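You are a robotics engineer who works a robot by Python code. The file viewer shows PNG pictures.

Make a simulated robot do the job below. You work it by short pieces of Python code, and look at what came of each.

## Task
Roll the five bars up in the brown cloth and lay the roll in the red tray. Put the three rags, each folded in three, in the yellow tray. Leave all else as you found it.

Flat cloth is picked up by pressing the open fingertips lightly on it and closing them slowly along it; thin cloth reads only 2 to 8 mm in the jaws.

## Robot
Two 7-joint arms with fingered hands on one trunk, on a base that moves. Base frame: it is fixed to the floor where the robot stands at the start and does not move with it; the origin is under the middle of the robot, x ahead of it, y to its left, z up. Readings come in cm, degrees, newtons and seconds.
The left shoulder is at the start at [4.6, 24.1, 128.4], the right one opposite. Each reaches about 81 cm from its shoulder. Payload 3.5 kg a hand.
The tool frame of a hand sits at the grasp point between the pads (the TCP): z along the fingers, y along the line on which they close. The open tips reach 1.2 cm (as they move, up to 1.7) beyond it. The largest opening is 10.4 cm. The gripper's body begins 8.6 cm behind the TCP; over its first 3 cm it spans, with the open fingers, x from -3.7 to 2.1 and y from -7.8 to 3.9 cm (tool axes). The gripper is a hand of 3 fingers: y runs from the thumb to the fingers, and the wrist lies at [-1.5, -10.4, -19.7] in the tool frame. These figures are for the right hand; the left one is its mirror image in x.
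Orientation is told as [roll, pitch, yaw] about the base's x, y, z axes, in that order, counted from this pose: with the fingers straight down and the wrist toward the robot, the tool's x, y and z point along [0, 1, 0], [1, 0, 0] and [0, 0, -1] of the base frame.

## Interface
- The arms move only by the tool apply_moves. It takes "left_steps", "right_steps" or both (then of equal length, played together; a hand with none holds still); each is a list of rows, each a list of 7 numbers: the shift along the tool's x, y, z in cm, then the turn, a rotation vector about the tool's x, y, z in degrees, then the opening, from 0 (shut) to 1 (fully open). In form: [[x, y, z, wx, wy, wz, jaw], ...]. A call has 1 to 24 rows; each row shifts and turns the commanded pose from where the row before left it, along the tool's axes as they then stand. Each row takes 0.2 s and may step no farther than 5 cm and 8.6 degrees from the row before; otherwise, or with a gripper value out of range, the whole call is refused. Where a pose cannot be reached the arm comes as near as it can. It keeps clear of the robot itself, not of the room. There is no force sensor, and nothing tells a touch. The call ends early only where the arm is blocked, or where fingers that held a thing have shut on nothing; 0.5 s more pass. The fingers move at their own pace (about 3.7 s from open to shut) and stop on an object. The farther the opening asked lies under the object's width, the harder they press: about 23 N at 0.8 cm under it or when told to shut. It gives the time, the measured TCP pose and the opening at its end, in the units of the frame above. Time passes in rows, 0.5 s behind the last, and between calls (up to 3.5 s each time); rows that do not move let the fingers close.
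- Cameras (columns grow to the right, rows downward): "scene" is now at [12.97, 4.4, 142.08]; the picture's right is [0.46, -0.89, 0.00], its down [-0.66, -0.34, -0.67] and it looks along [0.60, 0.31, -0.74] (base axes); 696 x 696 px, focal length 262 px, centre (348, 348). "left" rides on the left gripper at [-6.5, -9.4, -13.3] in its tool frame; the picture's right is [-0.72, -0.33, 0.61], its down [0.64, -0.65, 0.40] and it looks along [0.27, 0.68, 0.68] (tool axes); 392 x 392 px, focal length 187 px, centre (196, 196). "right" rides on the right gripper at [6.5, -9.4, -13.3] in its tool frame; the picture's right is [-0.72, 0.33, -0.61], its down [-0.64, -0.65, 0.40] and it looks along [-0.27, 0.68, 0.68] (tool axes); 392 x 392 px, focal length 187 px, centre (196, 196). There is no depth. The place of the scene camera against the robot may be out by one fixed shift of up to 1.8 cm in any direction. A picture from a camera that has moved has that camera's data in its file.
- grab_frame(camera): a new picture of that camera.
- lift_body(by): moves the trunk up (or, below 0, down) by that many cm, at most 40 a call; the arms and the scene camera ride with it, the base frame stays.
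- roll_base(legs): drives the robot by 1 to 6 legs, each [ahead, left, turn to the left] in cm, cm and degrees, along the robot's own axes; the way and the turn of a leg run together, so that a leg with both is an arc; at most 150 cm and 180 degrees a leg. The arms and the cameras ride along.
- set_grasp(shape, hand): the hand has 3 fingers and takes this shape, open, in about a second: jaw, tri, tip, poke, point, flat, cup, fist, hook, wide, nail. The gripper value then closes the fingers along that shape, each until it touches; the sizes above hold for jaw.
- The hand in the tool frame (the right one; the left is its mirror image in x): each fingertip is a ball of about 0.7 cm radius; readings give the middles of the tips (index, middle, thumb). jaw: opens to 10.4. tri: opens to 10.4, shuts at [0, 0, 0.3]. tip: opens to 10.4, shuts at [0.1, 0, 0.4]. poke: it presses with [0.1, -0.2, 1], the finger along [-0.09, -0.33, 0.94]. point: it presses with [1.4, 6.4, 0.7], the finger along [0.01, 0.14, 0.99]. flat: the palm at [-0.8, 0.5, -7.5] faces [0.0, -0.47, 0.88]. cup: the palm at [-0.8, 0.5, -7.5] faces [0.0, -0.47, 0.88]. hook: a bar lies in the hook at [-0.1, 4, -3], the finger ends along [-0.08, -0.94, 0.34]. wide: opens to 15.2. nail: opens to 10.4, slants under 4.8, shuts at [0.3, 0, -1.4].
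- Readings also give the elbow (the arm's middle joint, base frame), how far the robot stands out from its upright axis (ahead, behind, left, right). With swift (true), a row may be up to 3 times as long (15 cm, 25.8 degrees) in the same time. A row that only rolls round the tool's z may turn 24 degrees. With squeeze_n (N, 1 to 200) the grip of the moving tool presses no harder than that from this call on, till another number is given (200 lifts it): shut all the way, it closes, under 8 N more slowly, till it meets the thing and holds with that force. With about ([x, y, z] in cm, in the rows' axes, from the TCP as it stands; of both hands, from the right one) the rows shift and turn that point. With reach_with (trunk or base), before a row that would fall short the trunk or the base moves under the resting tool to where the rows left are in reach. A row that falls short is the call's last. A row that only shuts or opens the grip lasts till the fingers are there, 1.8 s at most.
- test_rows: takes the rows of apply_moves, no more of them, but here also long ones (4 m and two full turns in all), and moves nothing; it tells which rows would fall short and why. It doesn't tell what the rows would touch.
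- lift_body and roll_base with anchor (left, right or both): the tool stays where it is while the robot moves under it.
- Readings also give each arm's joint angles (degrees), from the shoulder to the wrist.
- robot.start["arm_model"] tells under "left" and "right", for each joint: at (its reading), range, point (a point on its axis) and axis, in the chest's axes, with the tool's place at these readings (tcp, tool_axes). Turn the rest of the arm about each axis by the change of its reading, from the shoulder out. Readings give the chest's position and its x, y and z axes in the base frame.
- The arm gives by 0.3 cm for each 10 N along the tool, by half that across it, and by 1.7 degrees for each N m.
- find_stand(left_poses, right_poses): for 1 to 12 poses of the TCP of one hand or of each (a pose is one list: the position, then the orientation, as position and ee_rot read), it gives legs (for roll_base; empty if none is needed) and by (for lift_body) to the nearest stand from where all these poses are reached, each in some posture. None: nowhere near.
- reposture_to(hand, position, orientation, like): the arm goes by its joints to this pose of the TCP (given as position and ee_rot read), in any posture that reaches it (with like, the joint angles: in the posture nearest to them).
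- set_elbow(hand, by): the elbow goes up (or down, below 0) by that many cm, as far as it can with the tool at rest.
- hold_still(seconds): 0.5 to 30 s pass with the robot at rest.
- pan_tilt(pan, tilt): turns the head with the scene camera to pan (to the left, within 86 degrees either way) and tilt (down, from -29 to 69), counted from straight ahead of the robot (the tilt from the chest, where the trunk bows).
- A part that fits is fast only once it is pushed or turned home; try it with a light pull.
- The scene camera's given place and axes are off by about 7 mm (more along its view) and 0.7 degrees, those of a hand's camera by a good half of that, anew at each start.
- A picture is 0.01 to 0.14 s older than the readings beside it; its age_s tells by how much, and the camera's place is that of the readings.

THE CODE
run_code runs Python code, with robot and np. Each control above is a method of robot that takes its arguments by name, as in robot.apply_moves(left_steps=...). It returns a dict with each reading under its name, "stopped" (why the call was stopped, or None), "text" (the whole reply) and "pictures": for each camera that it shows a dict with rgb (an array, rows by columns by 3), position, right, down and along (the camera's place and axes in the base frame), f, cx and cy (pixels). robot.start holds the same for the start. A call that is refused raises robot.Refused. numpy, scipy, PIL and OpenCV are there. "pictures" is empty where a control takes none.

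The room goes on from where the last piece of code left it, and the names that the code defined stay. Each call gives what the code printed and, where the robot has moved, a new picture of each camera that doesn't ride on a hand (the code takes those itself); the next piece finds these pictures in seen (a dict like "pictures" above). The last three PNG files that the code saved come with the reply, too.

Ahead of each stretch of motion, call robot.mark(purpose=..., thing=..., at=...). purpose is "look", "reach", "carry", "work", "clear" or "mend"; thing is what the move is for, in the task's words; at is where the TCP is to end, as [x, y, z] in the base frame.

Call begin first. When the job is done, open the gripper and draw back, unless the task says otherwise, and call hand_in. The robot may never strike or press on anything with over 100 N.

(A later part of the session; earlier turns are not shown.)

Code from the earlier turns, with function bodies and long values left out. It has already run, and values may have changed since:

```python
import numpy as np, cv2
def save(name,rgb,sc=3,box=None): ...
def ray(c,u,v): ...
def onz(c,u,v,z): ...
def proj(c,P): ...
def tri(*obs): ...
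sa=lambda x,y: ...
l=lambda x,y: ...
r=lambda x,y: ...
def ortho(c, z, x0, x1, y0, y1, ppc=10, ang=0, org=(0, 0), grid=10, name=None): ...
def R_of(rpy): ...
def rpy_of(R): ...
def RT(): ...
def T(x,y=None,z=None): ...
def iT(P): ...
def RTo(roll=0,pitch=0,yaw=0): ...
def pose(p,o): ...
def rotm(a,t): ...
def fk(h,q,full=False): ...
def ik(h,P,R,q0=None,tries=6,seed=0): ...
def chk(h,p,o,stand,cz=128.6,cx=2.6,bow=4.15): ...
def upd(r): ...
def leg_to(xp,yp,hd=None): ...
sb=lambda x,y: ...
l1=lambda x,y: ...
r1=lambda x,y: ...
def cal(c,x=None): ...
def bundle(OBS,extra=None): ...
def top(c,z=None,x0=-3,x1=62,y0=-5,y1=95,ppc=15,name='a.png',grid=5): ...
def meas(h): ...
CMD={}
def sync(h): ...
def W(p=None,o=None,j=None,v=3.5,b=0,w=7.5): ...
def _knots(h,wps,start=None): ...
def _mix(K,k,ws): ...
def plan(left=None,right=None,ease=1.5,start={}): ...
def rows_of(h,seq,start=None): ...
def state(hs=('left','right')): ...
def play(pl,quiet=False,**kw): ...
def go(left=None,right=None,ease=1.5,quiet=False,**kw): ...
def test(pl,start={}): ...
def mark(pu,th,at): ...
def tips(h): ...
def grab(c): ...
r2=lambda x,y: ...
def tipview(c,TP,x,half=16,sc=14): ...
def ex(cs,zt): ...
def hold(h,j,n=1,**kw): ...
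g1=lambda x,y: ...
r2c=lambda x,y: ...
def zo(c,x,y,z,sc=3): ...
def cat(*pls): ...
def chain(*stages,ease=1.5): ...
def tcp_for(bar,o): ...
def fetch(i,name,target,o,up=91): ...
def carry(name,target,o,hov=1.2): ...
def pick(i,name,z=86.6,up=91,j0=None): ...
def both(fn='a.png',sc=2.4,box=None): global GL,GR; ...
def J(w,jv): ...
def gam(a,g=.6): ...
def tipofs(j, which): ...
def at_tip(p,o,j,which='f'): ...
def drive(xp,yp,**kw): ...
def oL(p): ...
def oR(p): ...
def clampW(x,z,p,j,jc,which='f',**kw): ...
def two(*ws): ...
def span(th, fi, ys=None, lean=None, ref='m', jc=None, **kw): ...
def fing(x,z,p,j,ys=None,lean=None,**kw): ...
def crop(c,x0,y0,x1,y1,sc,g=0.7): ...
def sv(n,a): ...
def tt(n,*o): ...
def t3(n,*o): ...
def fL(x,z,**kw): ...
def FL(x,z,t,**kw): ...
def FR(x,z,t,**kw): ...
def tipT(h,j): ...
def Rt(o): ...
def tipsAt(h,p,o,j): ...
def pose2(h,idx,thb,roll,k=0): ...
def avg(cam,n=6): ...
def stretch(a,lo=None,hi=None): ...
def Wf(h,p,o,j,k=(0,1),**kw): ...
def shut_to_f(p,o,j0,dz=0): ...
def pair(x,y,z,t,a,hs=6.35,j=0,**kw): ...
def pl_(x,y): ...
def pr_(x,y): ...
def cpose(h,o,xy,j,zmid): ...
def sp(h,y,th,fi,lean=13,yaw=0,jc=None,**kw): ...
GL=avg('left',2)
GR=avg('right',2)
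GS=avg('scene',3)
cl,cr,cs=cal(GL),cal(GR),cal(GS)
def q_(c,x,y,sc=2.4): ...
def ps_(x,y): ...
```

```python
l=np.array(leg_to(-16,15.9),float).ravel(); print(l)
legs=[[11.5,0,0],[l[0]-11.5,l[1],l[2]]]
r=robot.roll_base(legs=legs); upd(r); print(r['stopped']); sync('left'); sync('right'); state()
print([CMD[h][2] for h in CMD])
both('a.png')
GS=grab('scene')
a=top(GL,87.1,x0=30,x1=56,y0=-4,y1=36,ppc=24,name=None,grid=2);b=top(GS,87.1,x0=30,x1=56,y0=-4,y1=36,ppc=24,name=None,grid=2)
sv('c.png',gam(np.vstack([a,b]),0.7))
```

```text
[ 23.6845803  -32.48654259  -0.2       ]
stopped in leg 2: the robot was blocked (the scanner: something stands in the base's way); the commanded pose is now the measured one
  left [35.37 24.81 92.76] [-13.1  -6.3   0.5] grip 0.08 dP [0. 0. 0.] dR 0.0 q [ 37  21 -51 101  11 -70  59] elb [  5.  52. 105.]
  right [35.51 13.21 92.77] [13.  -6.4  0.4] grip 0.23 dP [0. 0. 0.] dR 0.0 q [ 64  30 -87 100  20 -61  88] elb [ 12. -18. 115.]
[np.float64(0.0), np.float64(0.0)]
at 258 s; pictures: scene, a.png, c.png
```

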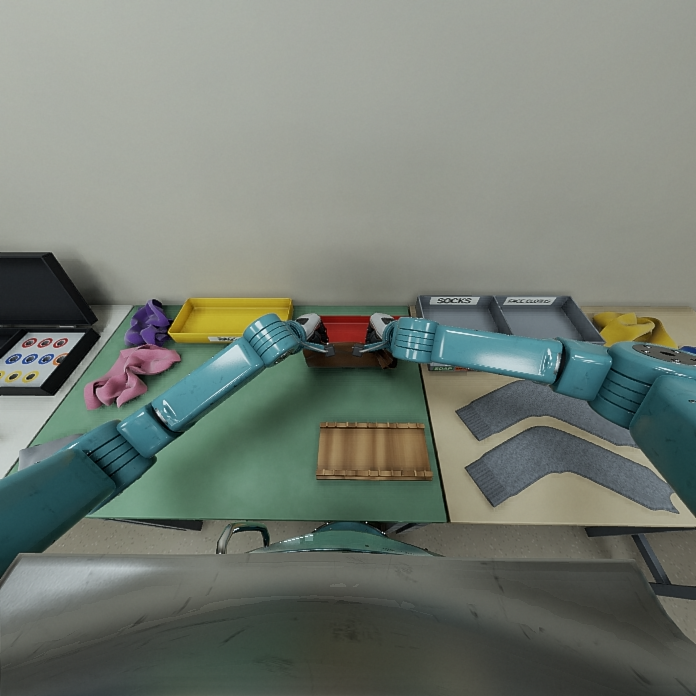

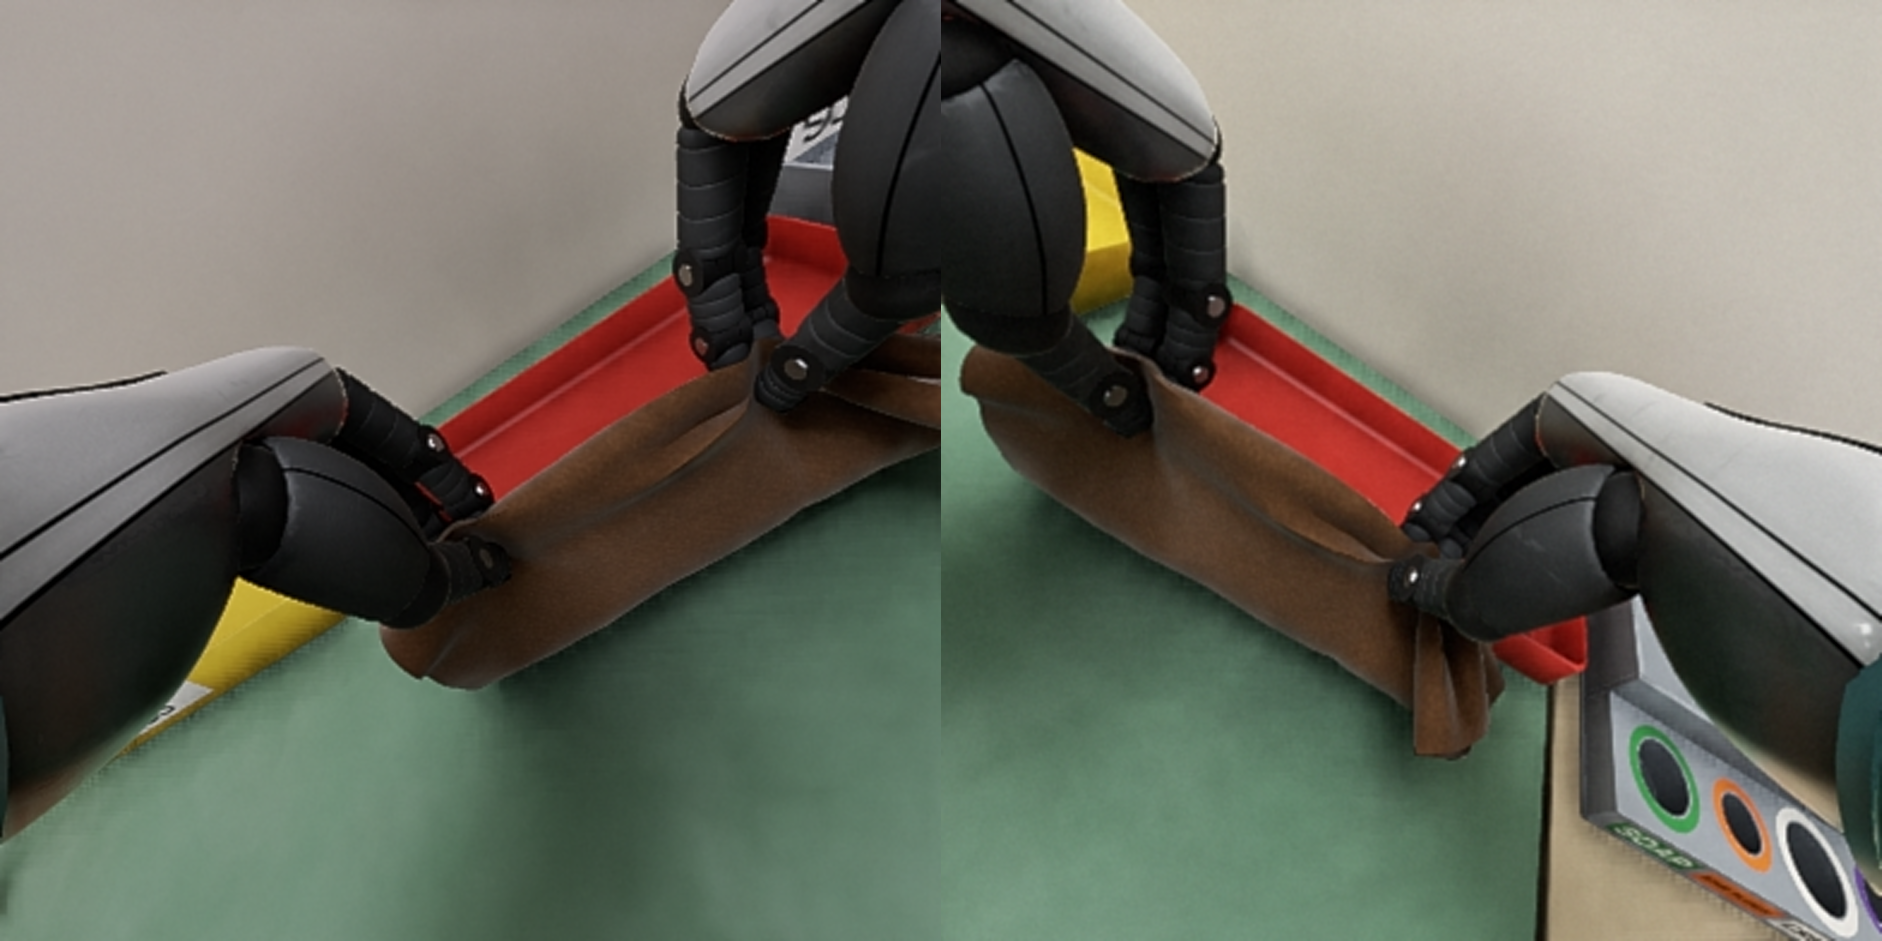

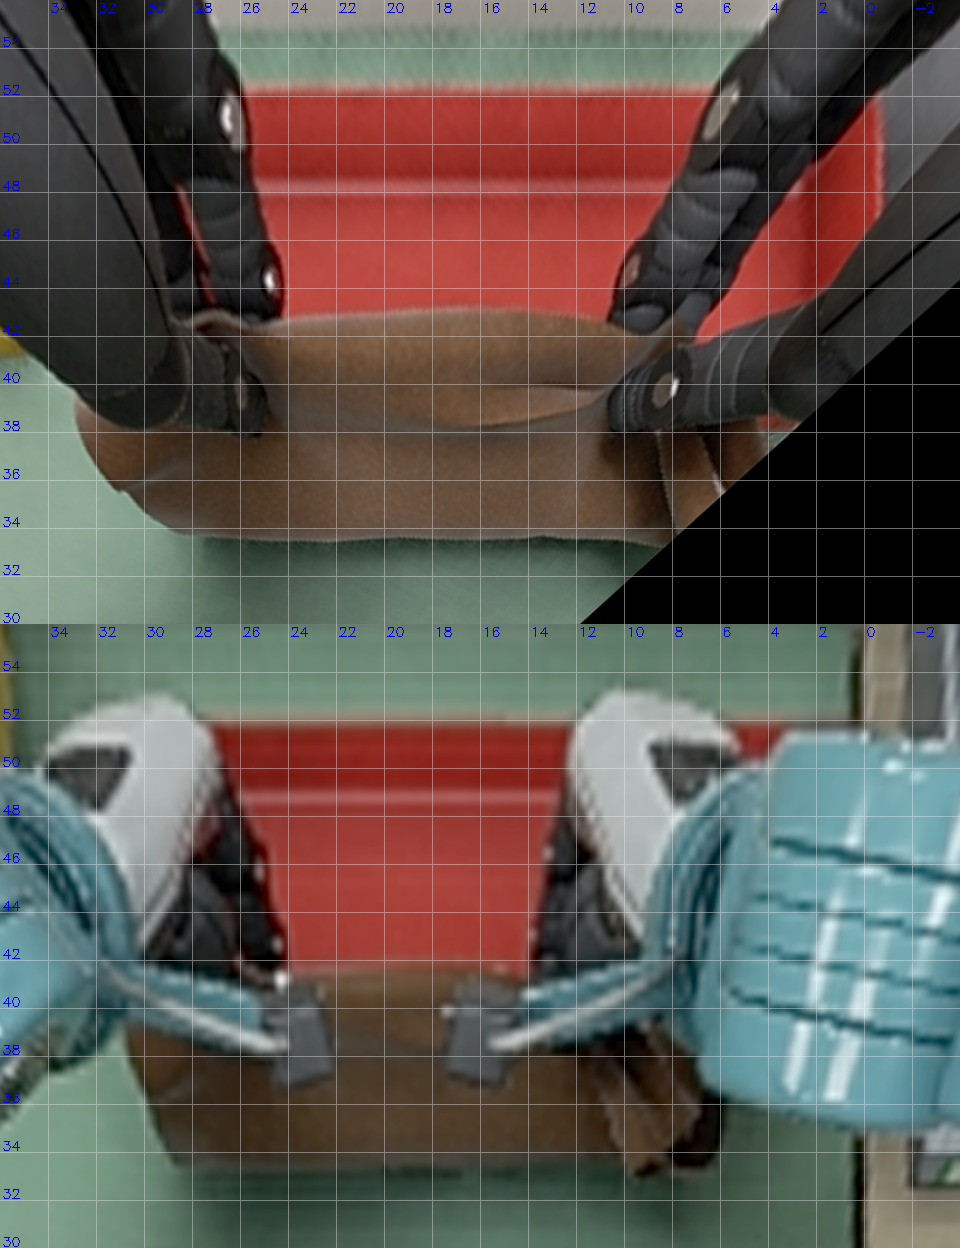

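```python
def pr2(x,z,p,j=0,yc=15.7,hs=5.85,**kw): return (W([x,yc+hs,z],[-13,p,0],j,**kw),W([x,yc-hs,z],[13,p,0],j,**kw))
ws=[pr2(36.3,95.9,-6.3,yc=18.2,v=1.4,b=1),pr2(46.6,95.9,-6.3,v=2.2,b=1),pr2(48.0,93.6,-6.3,v=1.2,b=.5),pr2(48.1,91.2,-7,v=0.8,b=.3),pr2(47.4,89.4,-14,v=0.7,b=.3),pr2(46.2,88.3,-22,v=0.6)]
pl=plan(left=[w[0] for w in ws],right=[w[1] for w in ws]); print(test(pl))
mark('carry','roll',[46.2,21.5,88.3])
try: play(pl)
except RuntimeError as e: print(e)
both('a.png')
GS=avg('scene',3); sv('b.png',crop(GS,285,290,425,375,9,0.7))
```

```text
20 rows: every row is in reach
left fingertips at the last pose, as now bent (base frame): [[94.5, 34.5, 88.6], [93.8, 36.4, 88.3], [93.3, 34.9, 88.2]]
right fingertips at the last pose, as now bent (base frame): [[97.8, 24.8, 88.6], [98.3, 23.3, 88.3], [96.8, 23.7, 88.1]]
None
rows 20 clock 262.2 wall 29
  left [46.19 21.54 88.48] [-13.  -22.   -0.2] grip 0.0 dP [-0.01 -0.01  0.18] dR 0.2 q [ 41   6 -50  65 -10 -38  63] elb [  7.  44. 106.]
  right [46.23  9.84 88.56] [ 13.1 -22.4   0.1] grip 0.2 dP [ 0.03 -0.01  0.26] dR 0.4 q [ 55  24 -78  72  -4 -37  90] elb [ 10. -15. 111.]
at 262 s; pictures: scene, a.png, b.png
```

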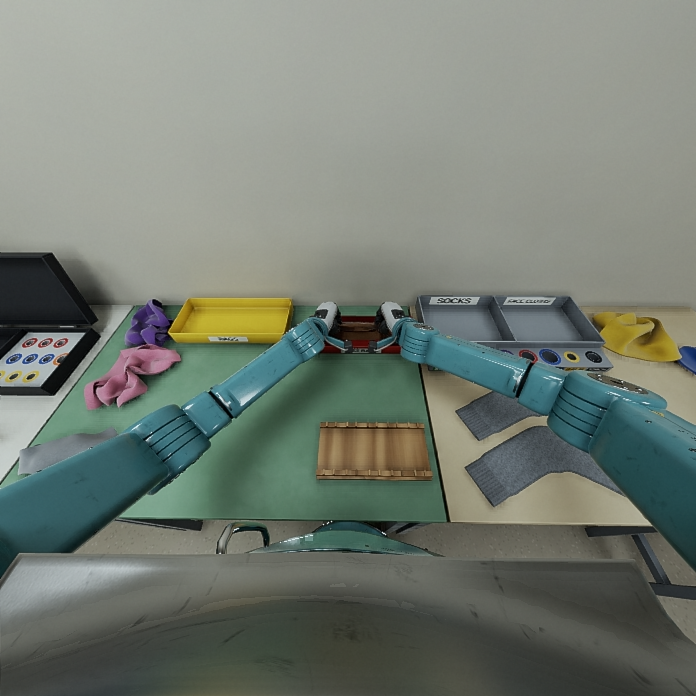

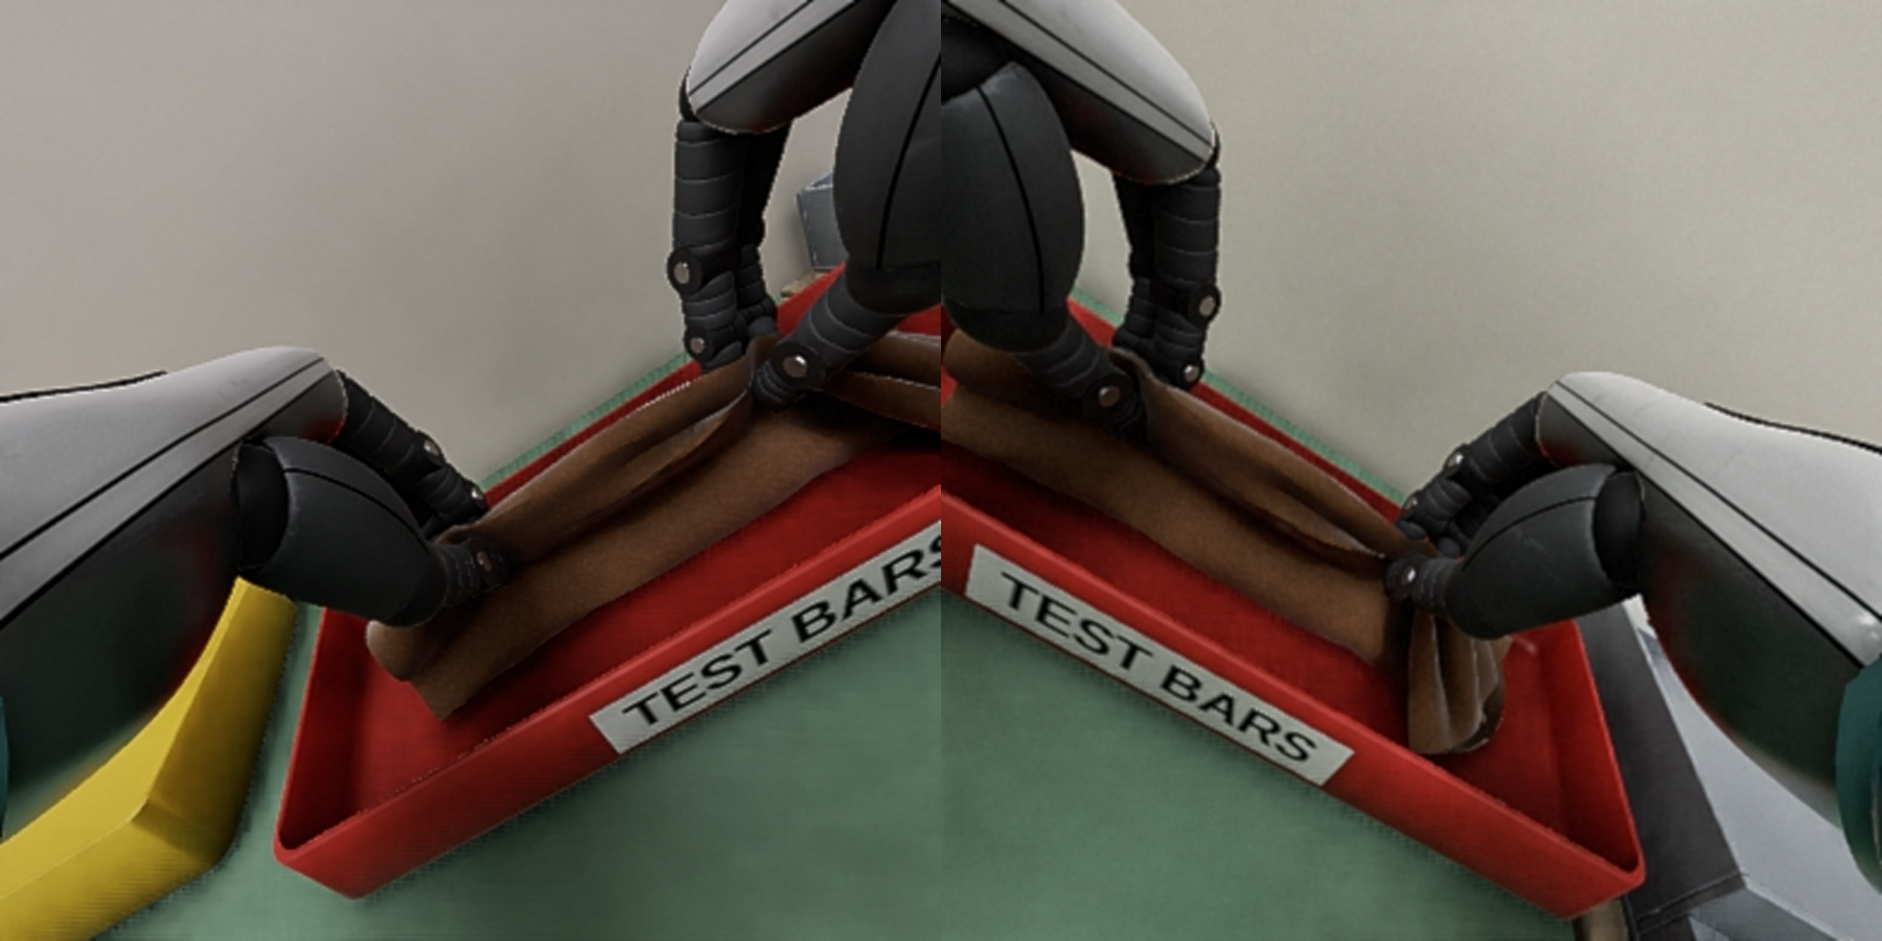

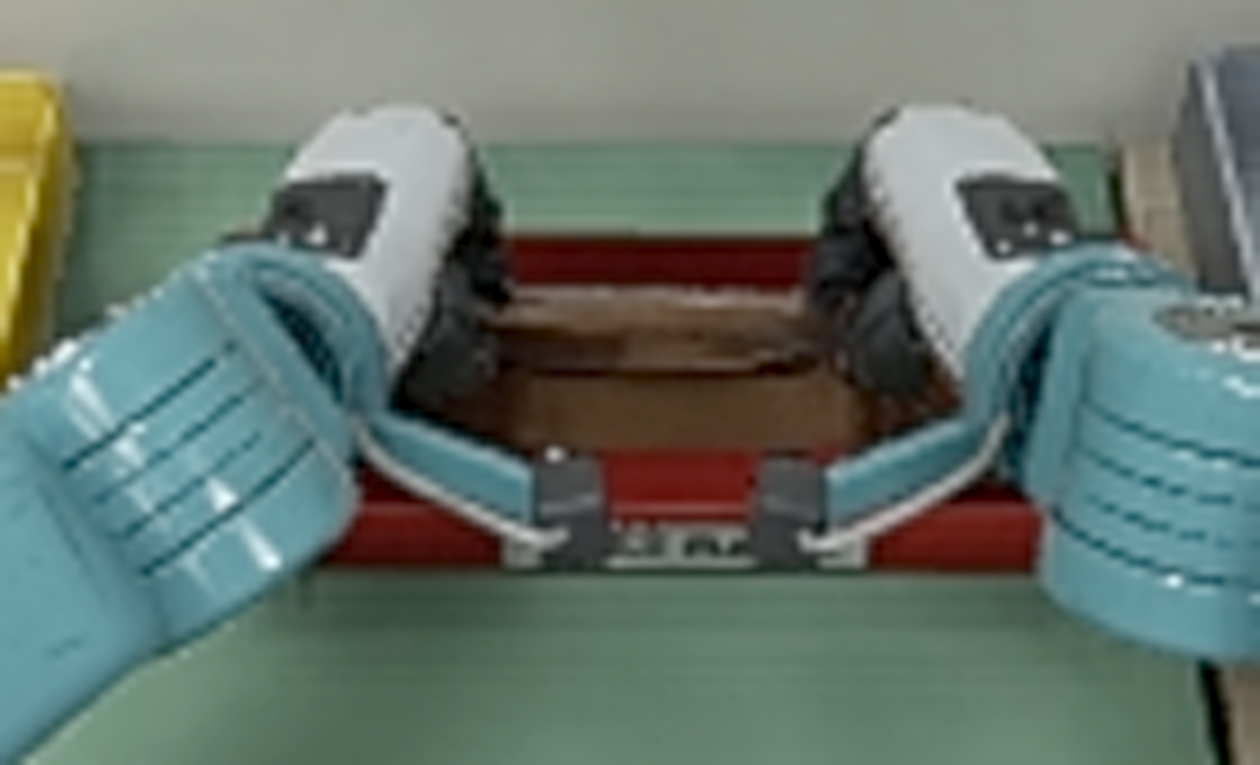

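```python
state()
```

```text
  left [46.19 21.54 88.48] [-13.  -22.   -0.2] grip 0.0 dP [-0.01 -0.01  0.18] dR 0.2 q [ 41   6 -50  65 -10 -38  63] elb [  7.  44. 106.]
  right [46.23  9.84 88.56] [ 13.1 -22.4   0.1] grip 0.2 dP [ 0.03 -0.01  0.26] dR 0.4 q [ 55  24 -78  72  -4 -37  90] elb [ 10. -15. 111.]
at 262 s; pictures: none, as the robot has not moved
```

```python
both('a.png')
S=avg('scene')
save('b.png',S['rgb'],sc=2)
```

```text
at 262 s; pictures: a.png, b.png
```

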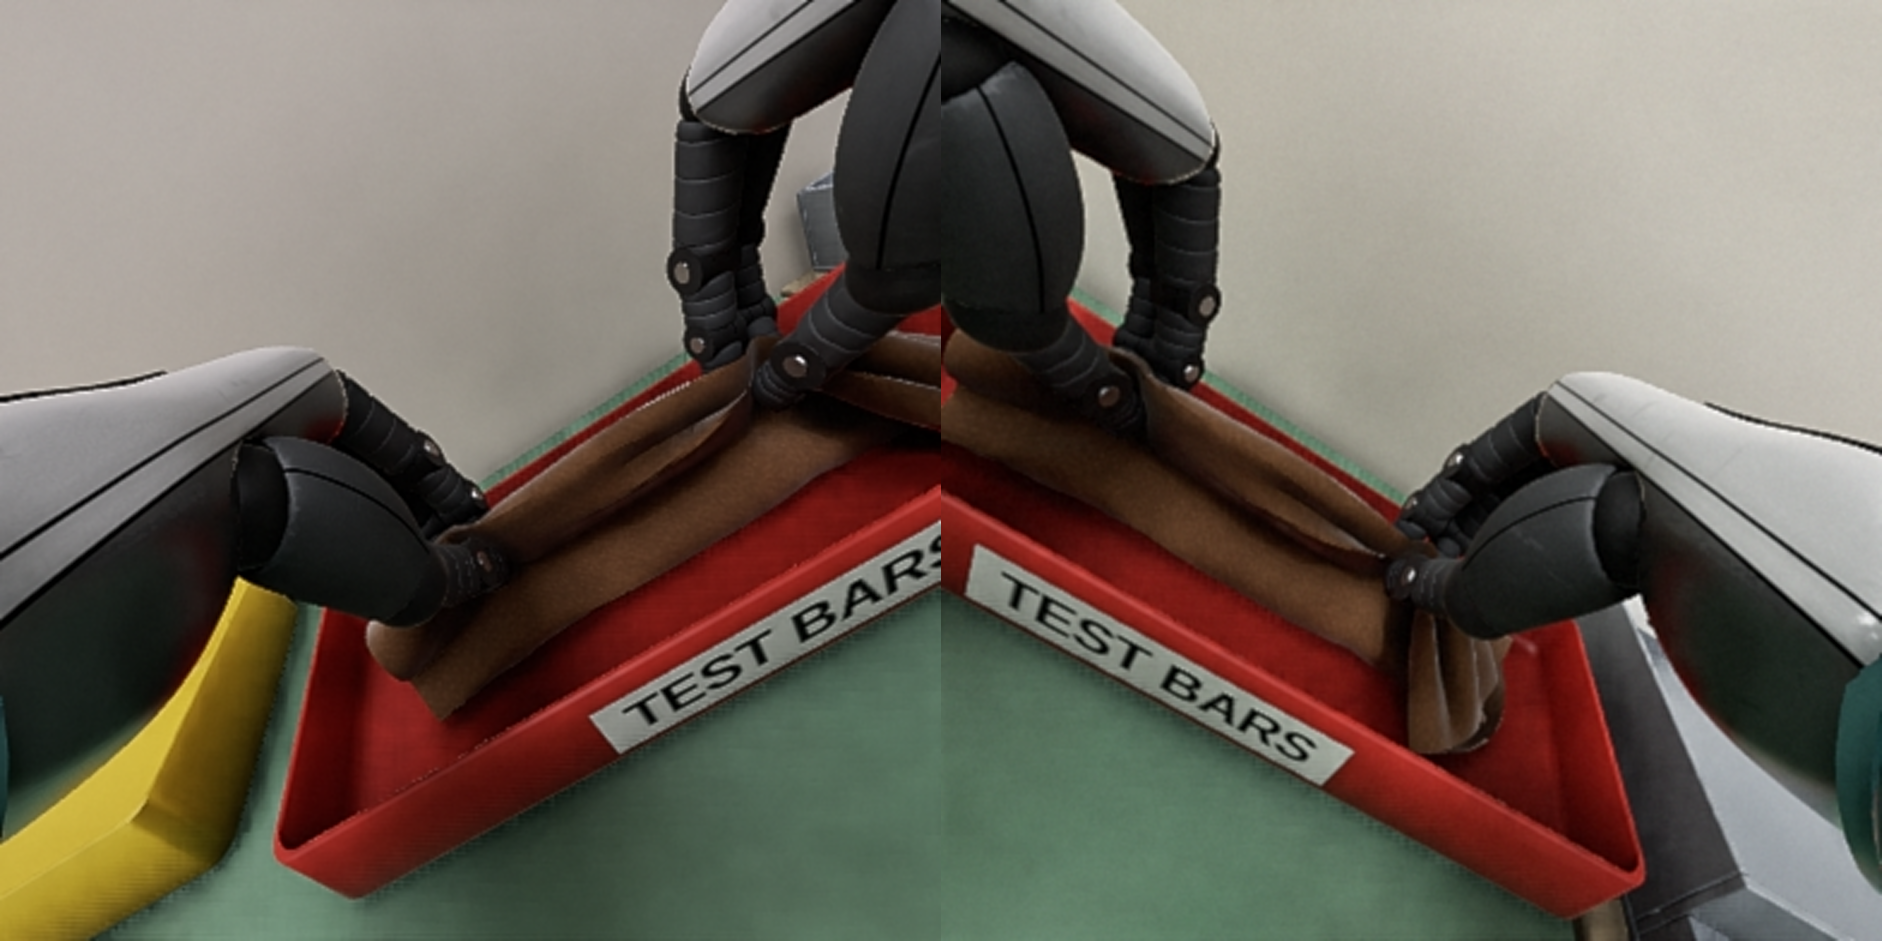

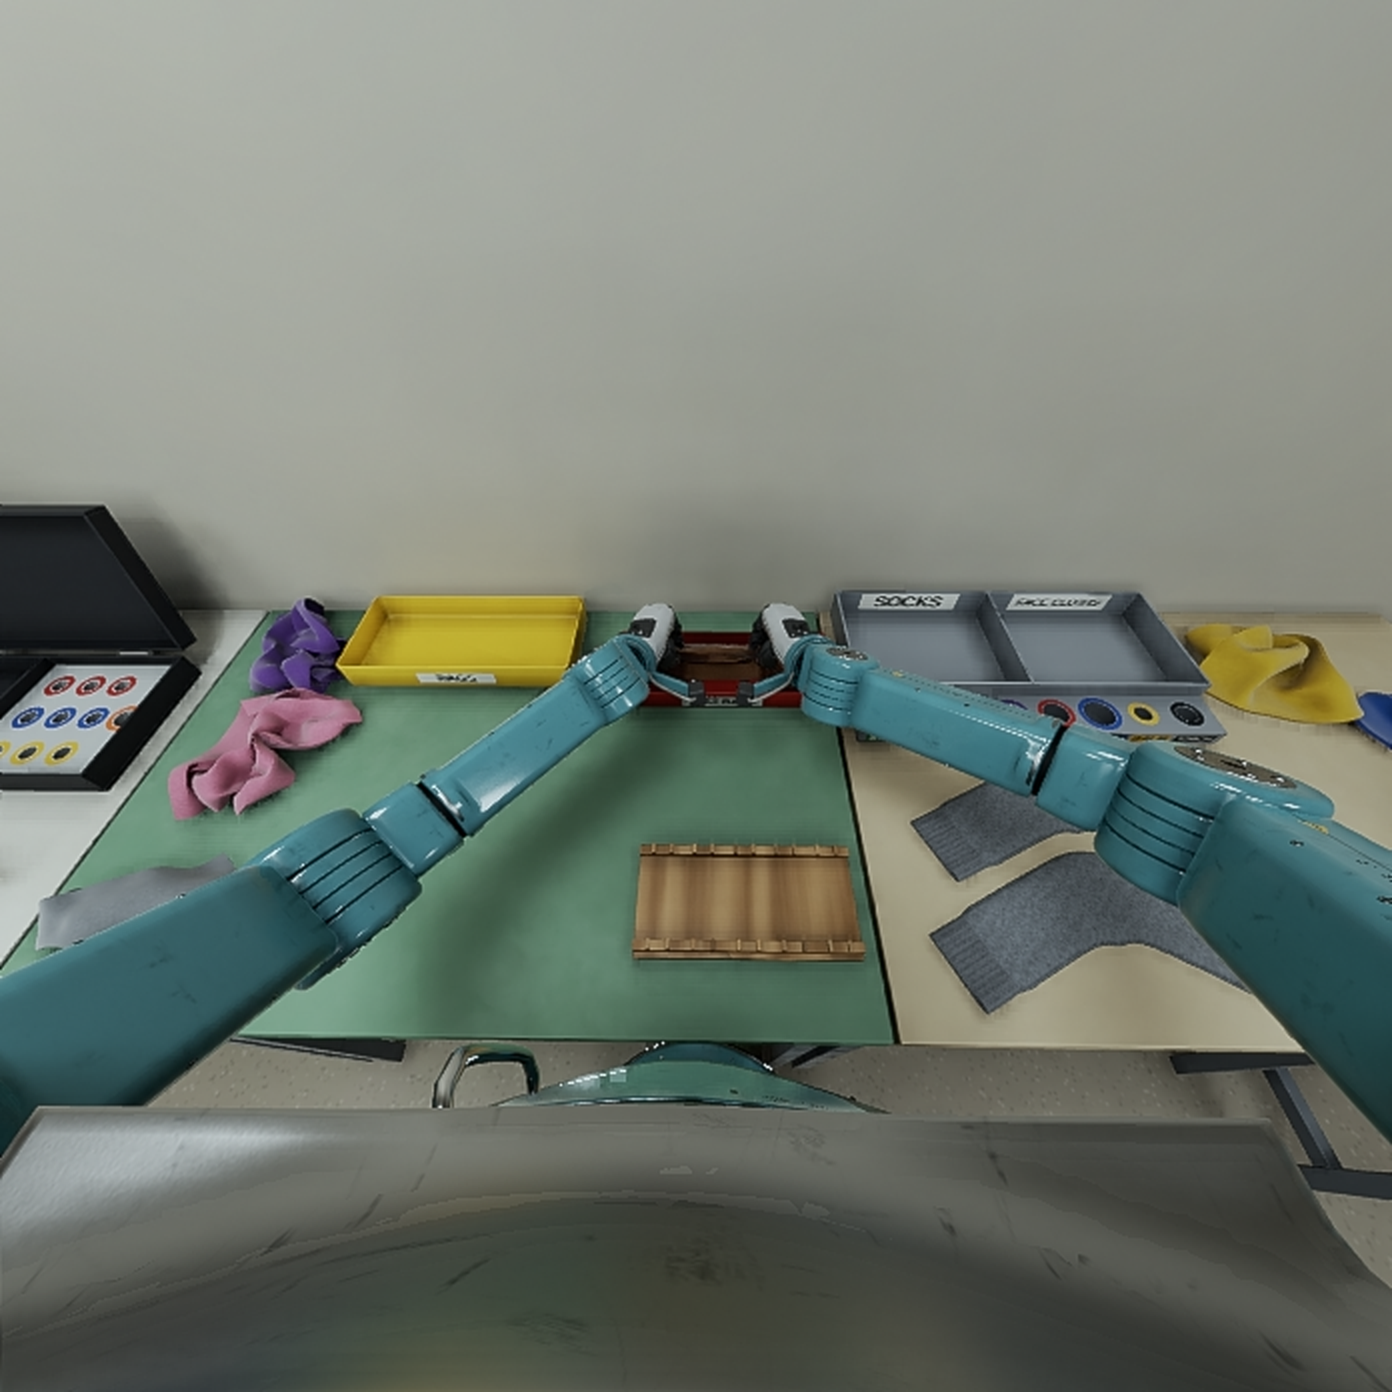

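```python
mark('clear','roll of five bars in the brown cloth',[46,15.7,93])
a=pr2(46.4,88.6,-22,j=3.0); b=pr2(46.0,93.0,-22,j=3.6,v=2.5)
pl=chain(dict(left=[J(a[0],0.5),b[0]],right=[J(a[1],0.5),b[1]]))
play(pl)
both('a.png')
S=avg('scene'); sv('b.png',crop(S,300,295,420,365,12))
```

```text
rows 10 clock 266.0 wall 11
  left [45.93 21.58 93.24] [-13.  -22.   -0.2] grip 3.59 dP [-0.07  0.03  0.24] dR 0.2 q [ 43   9 -49  75  -4 -47  59] elb [  8.  45. 106.]
  right [45.98  9.83 93.26] [ 13.1 -22.3   0.1] grip 3.47 dP [-0.02 -0.02  0.26] dR 0.3 q [ 60  28 -80  82   3 -43  87] elb [ 11. -17. 113.]
at 266 s; pictures: scene, a.png, b.png
```

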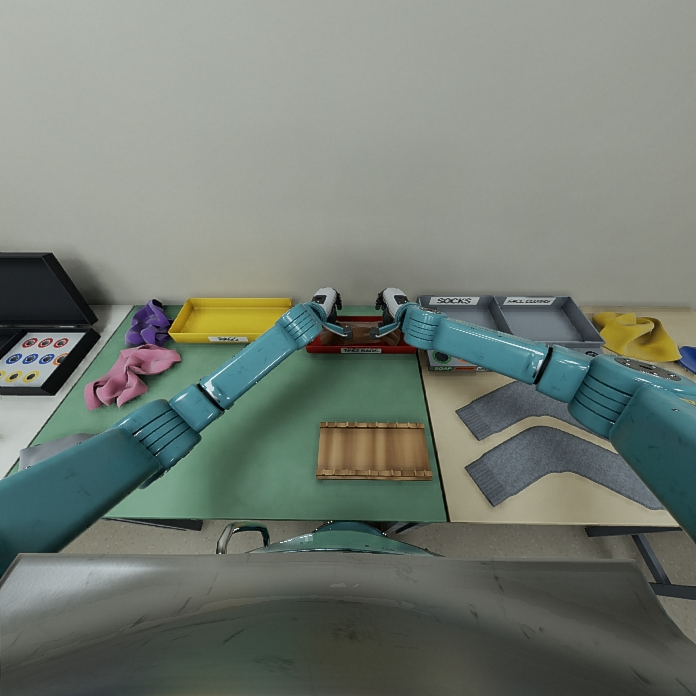

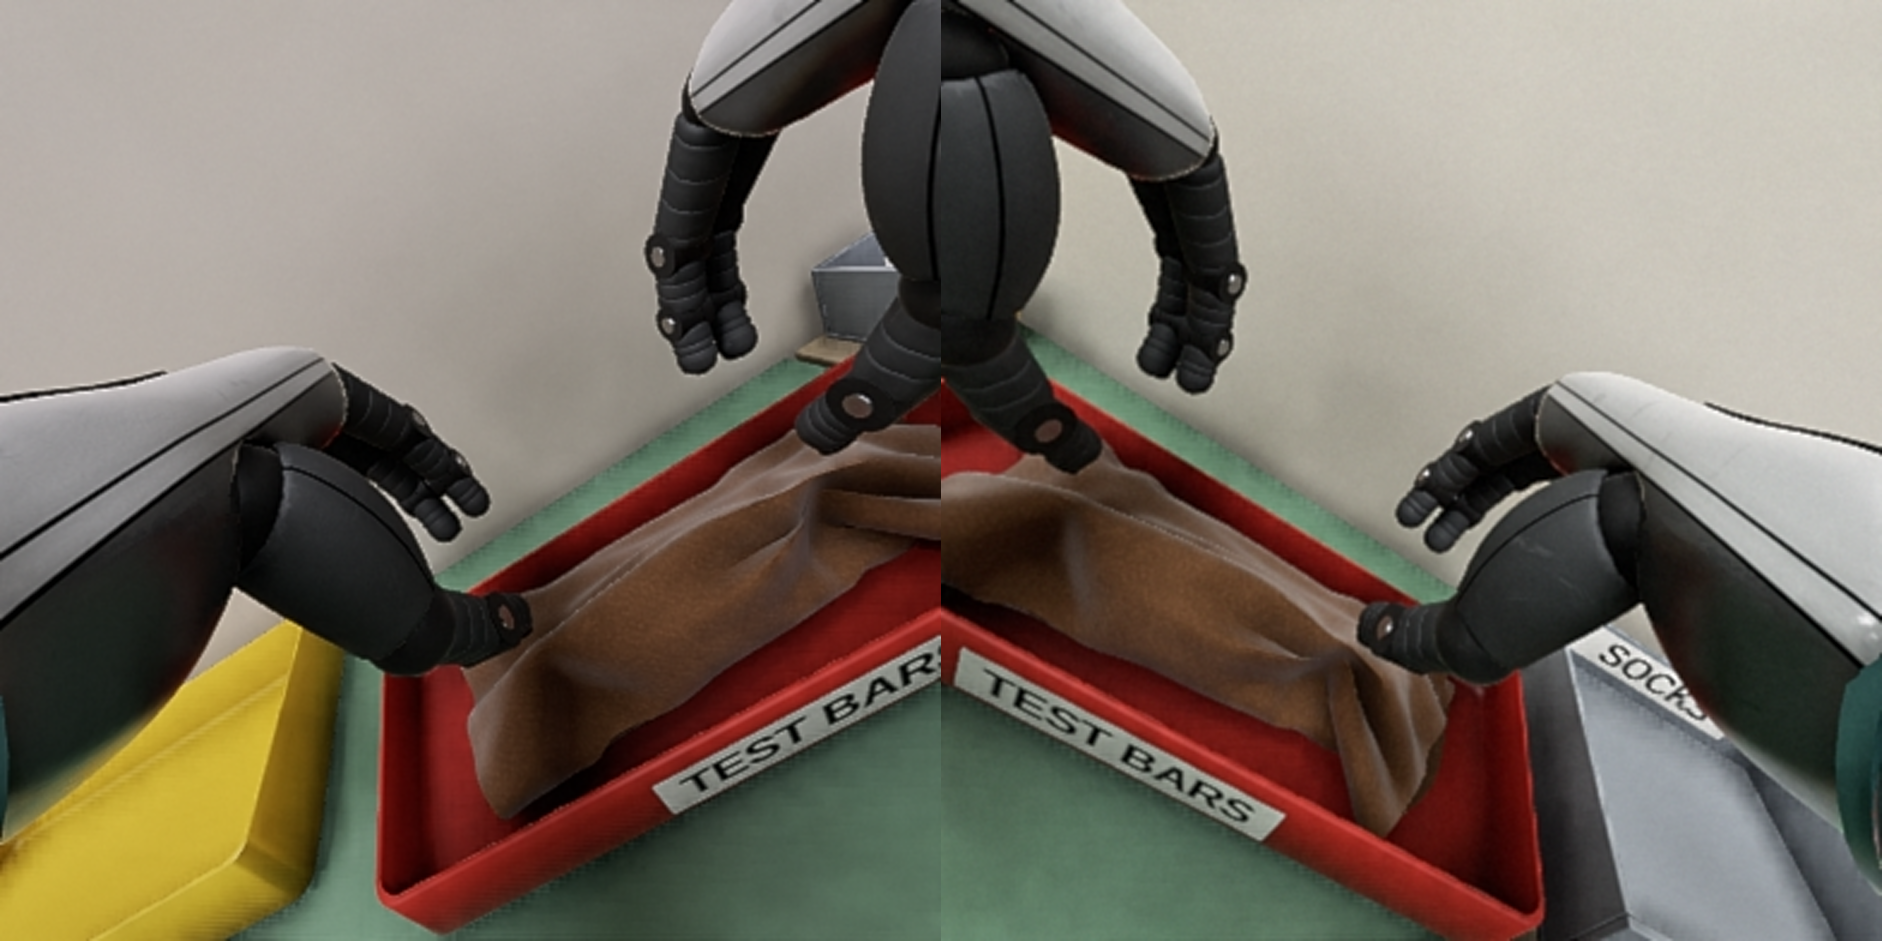

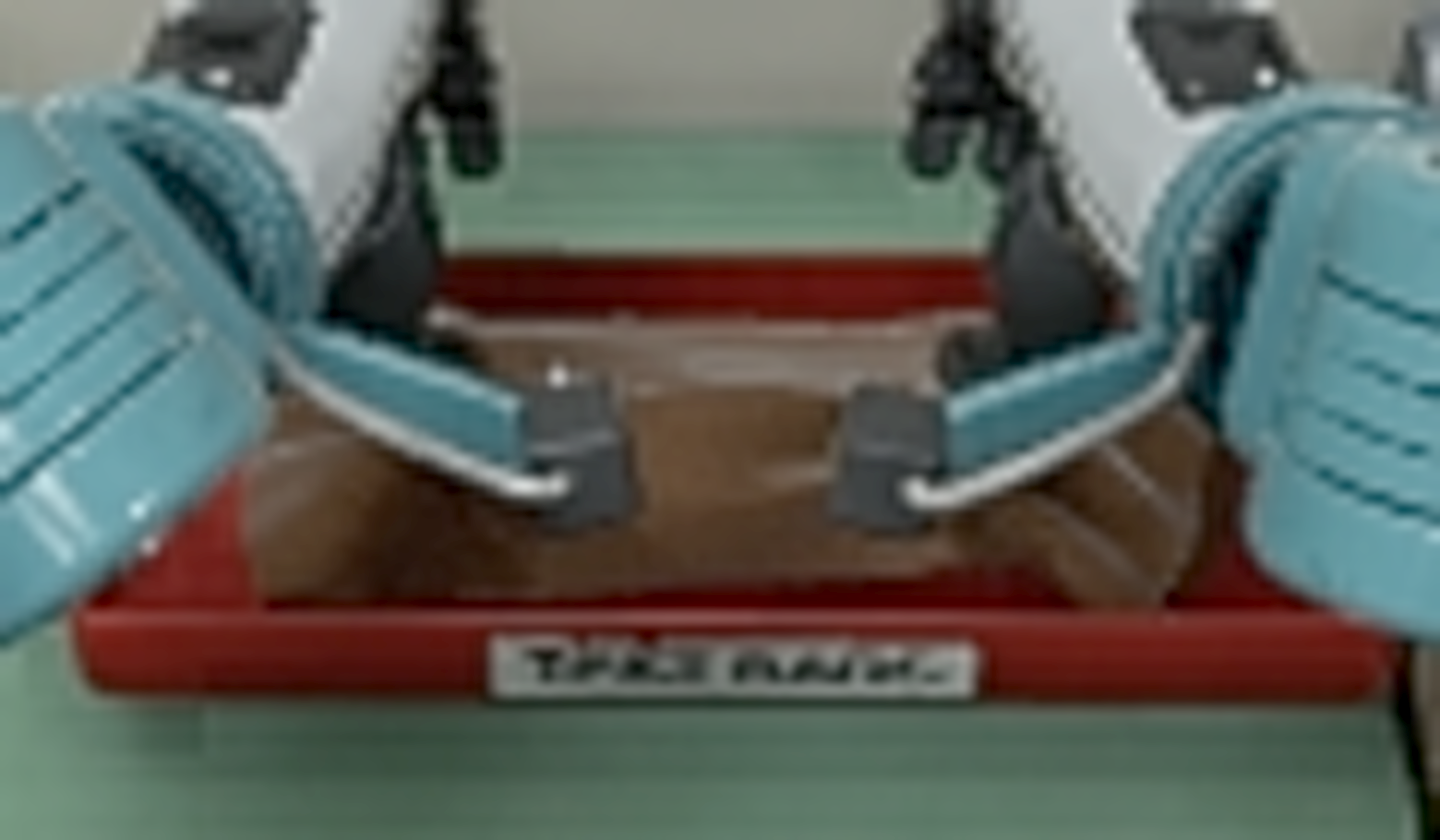

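```python
L=avg('left',8);Rr=avg('right',8);S=avg('scene',8)
print(iT(L['position']),iT(Rr['position']),iT(S['position']))
ims=[gam(top(c,z=86.3,x0=39,x1=54,y0=-1,y1=31,ppc=40,name=None,grid=2),0.65) for c in (L,Rr)]
sv('a.png',np.vstack(ims))
sv('b.png',np.hstack([crop(L,170,150,392,360,4.2,0.6),crop(Rr,0,150,222,360,4.2,0.6)]))
```

```text
[ 31.73708498  18.33149032 103.04      ] [ 31.82243412  13.22510064 103.05      ] [ -3.48848357  18.82920557 141.54      ]
at 266 s; pictures: a.png, b.png
```

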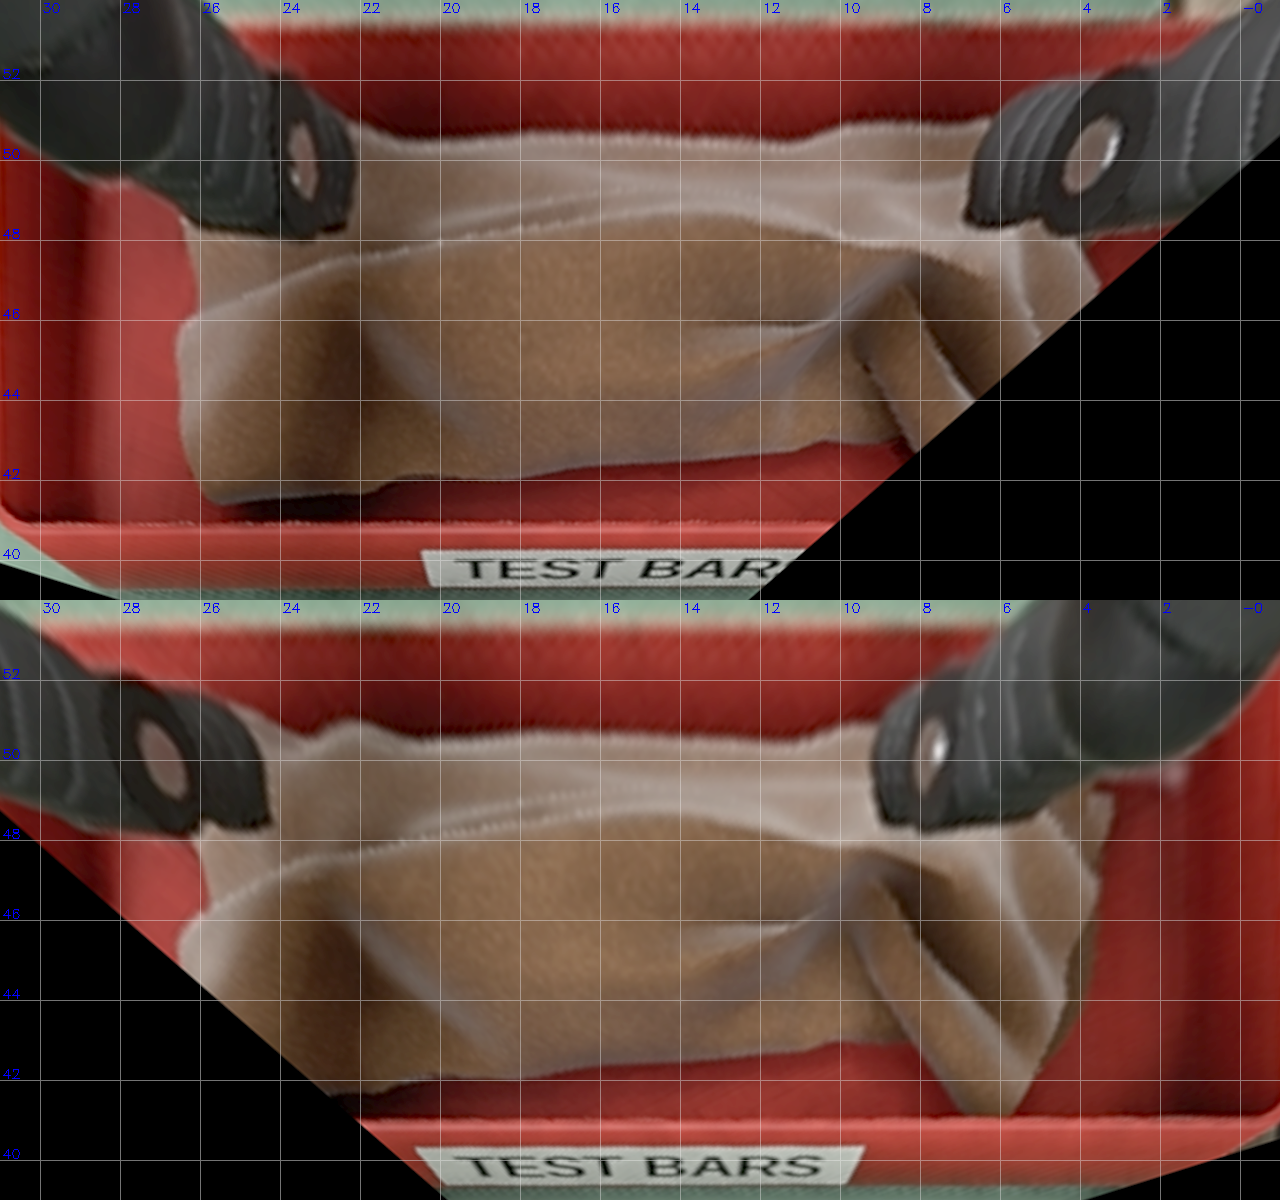

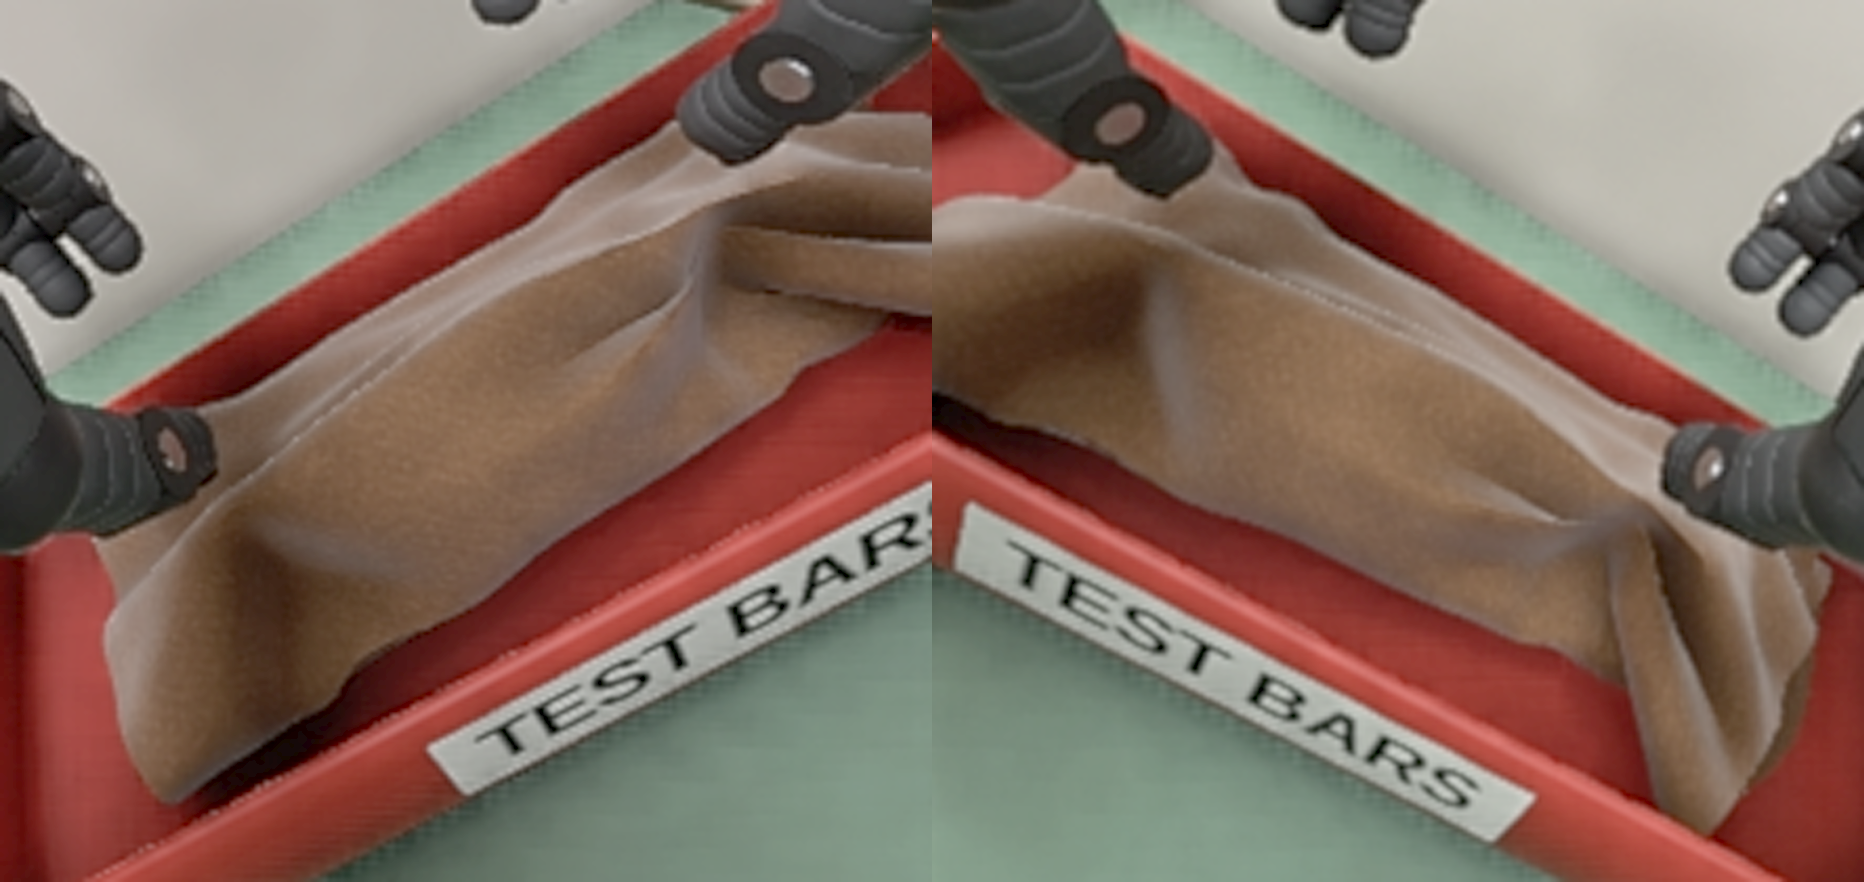

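```python
a=pr2(48.6,92.5,-2,j=3.0,v=2)
pl=plan([a[0]],[a[1]]); test(pl)
a2=pr2(50,87.6,-2,j=3.0,v=2); test(plan([a2[0]],[a2[1]]))
a2=pr2(53,92,-10,j=3.0,v=2); test(plan([a2[0]],[a2[1]]))
```

```text
5 rows: every row is in reach
left fingertips at the last pose, as now bent (base frame): [[98.5, 36.0, 92.6], [98.0, 37.6, 92.2], [93.5, 35.1, 92.4]]
right fingertips at the last pose, as now bent (base frame): [[101.5, 26.2, 92.6], [102.1, 24.6, 92.2], [97.0, 24.1, 92.4]]
5 rows: every row is in reach
left fingertips at the last pose, as now bent (base frame): [[99.8, 36.5, 87.7], [99.3, 38.0, 87.3], [94.9, 35.6, 87.4]]
right fingertips at the last pose, as now bent (base frame): [[102.9, 26.6, 87.7], [103.4, 25.0, 87.3], [98.3, 24.5, 87.5]]
6 rows: every row is in reach
left fingertips at the last pose, as now bent (base frame): [[102.7, 37.4, 92.4], [102.2, 39.0, 92.0], [97.8, 36.5, 91.5]]
right fingertips at the last pose, as now bent (base frame): [[105.8, 27.5, 92.5], [106.3, 25.9, 92.1], [101.2, 25.4, 91.5]]
at 266 s; pictures: scene
```

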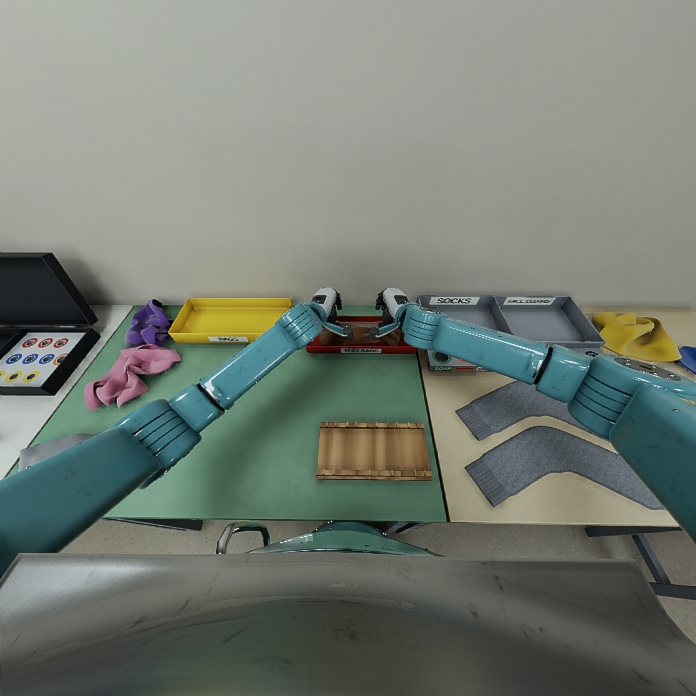

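```python
mark('reach','outer end of the brown cloth',[48.6,15.7,92.5])
play(pl)
L0,R0=L,Rr
L=avg('left',6);Rr=avg('right',6)
print(iT(L['position']),iT(Rr['position']))
ims=[gam(top(c,z=86.3,x0=39,x1=54,y0=-1,y1=31,ppc=40,name=None,grid=2),0.65) for c in (L,Rr)]
sv('a.png',np.vstack(ims))
both('b.png')
```

```text
rows 5 clock 267.5 wall 1
  left [48.51 21.49 92.82] [-13.2  -2.4  -0.2] grip 3.12 dP [-0.09 -0.06  0.32] dR 0.5 q [ 58   1 -47  50  23 -53  42] elb [ 13.  41. 112.]
  right [48.61  9.84 92.81] [13.2 -2.3  0.2] grip 3.04 dP [ 0.01 -0.01  0.31] dR 0.4 q [ 72  18 -84  58  48 -42  58] elb [ 15. -12. 118.]
[ 38.4214876   18.27097947 106.8       ] [ 38.63862417  13.21780703 106.89      ]
at 268 s; pictures: scene, a.png, b.png
```

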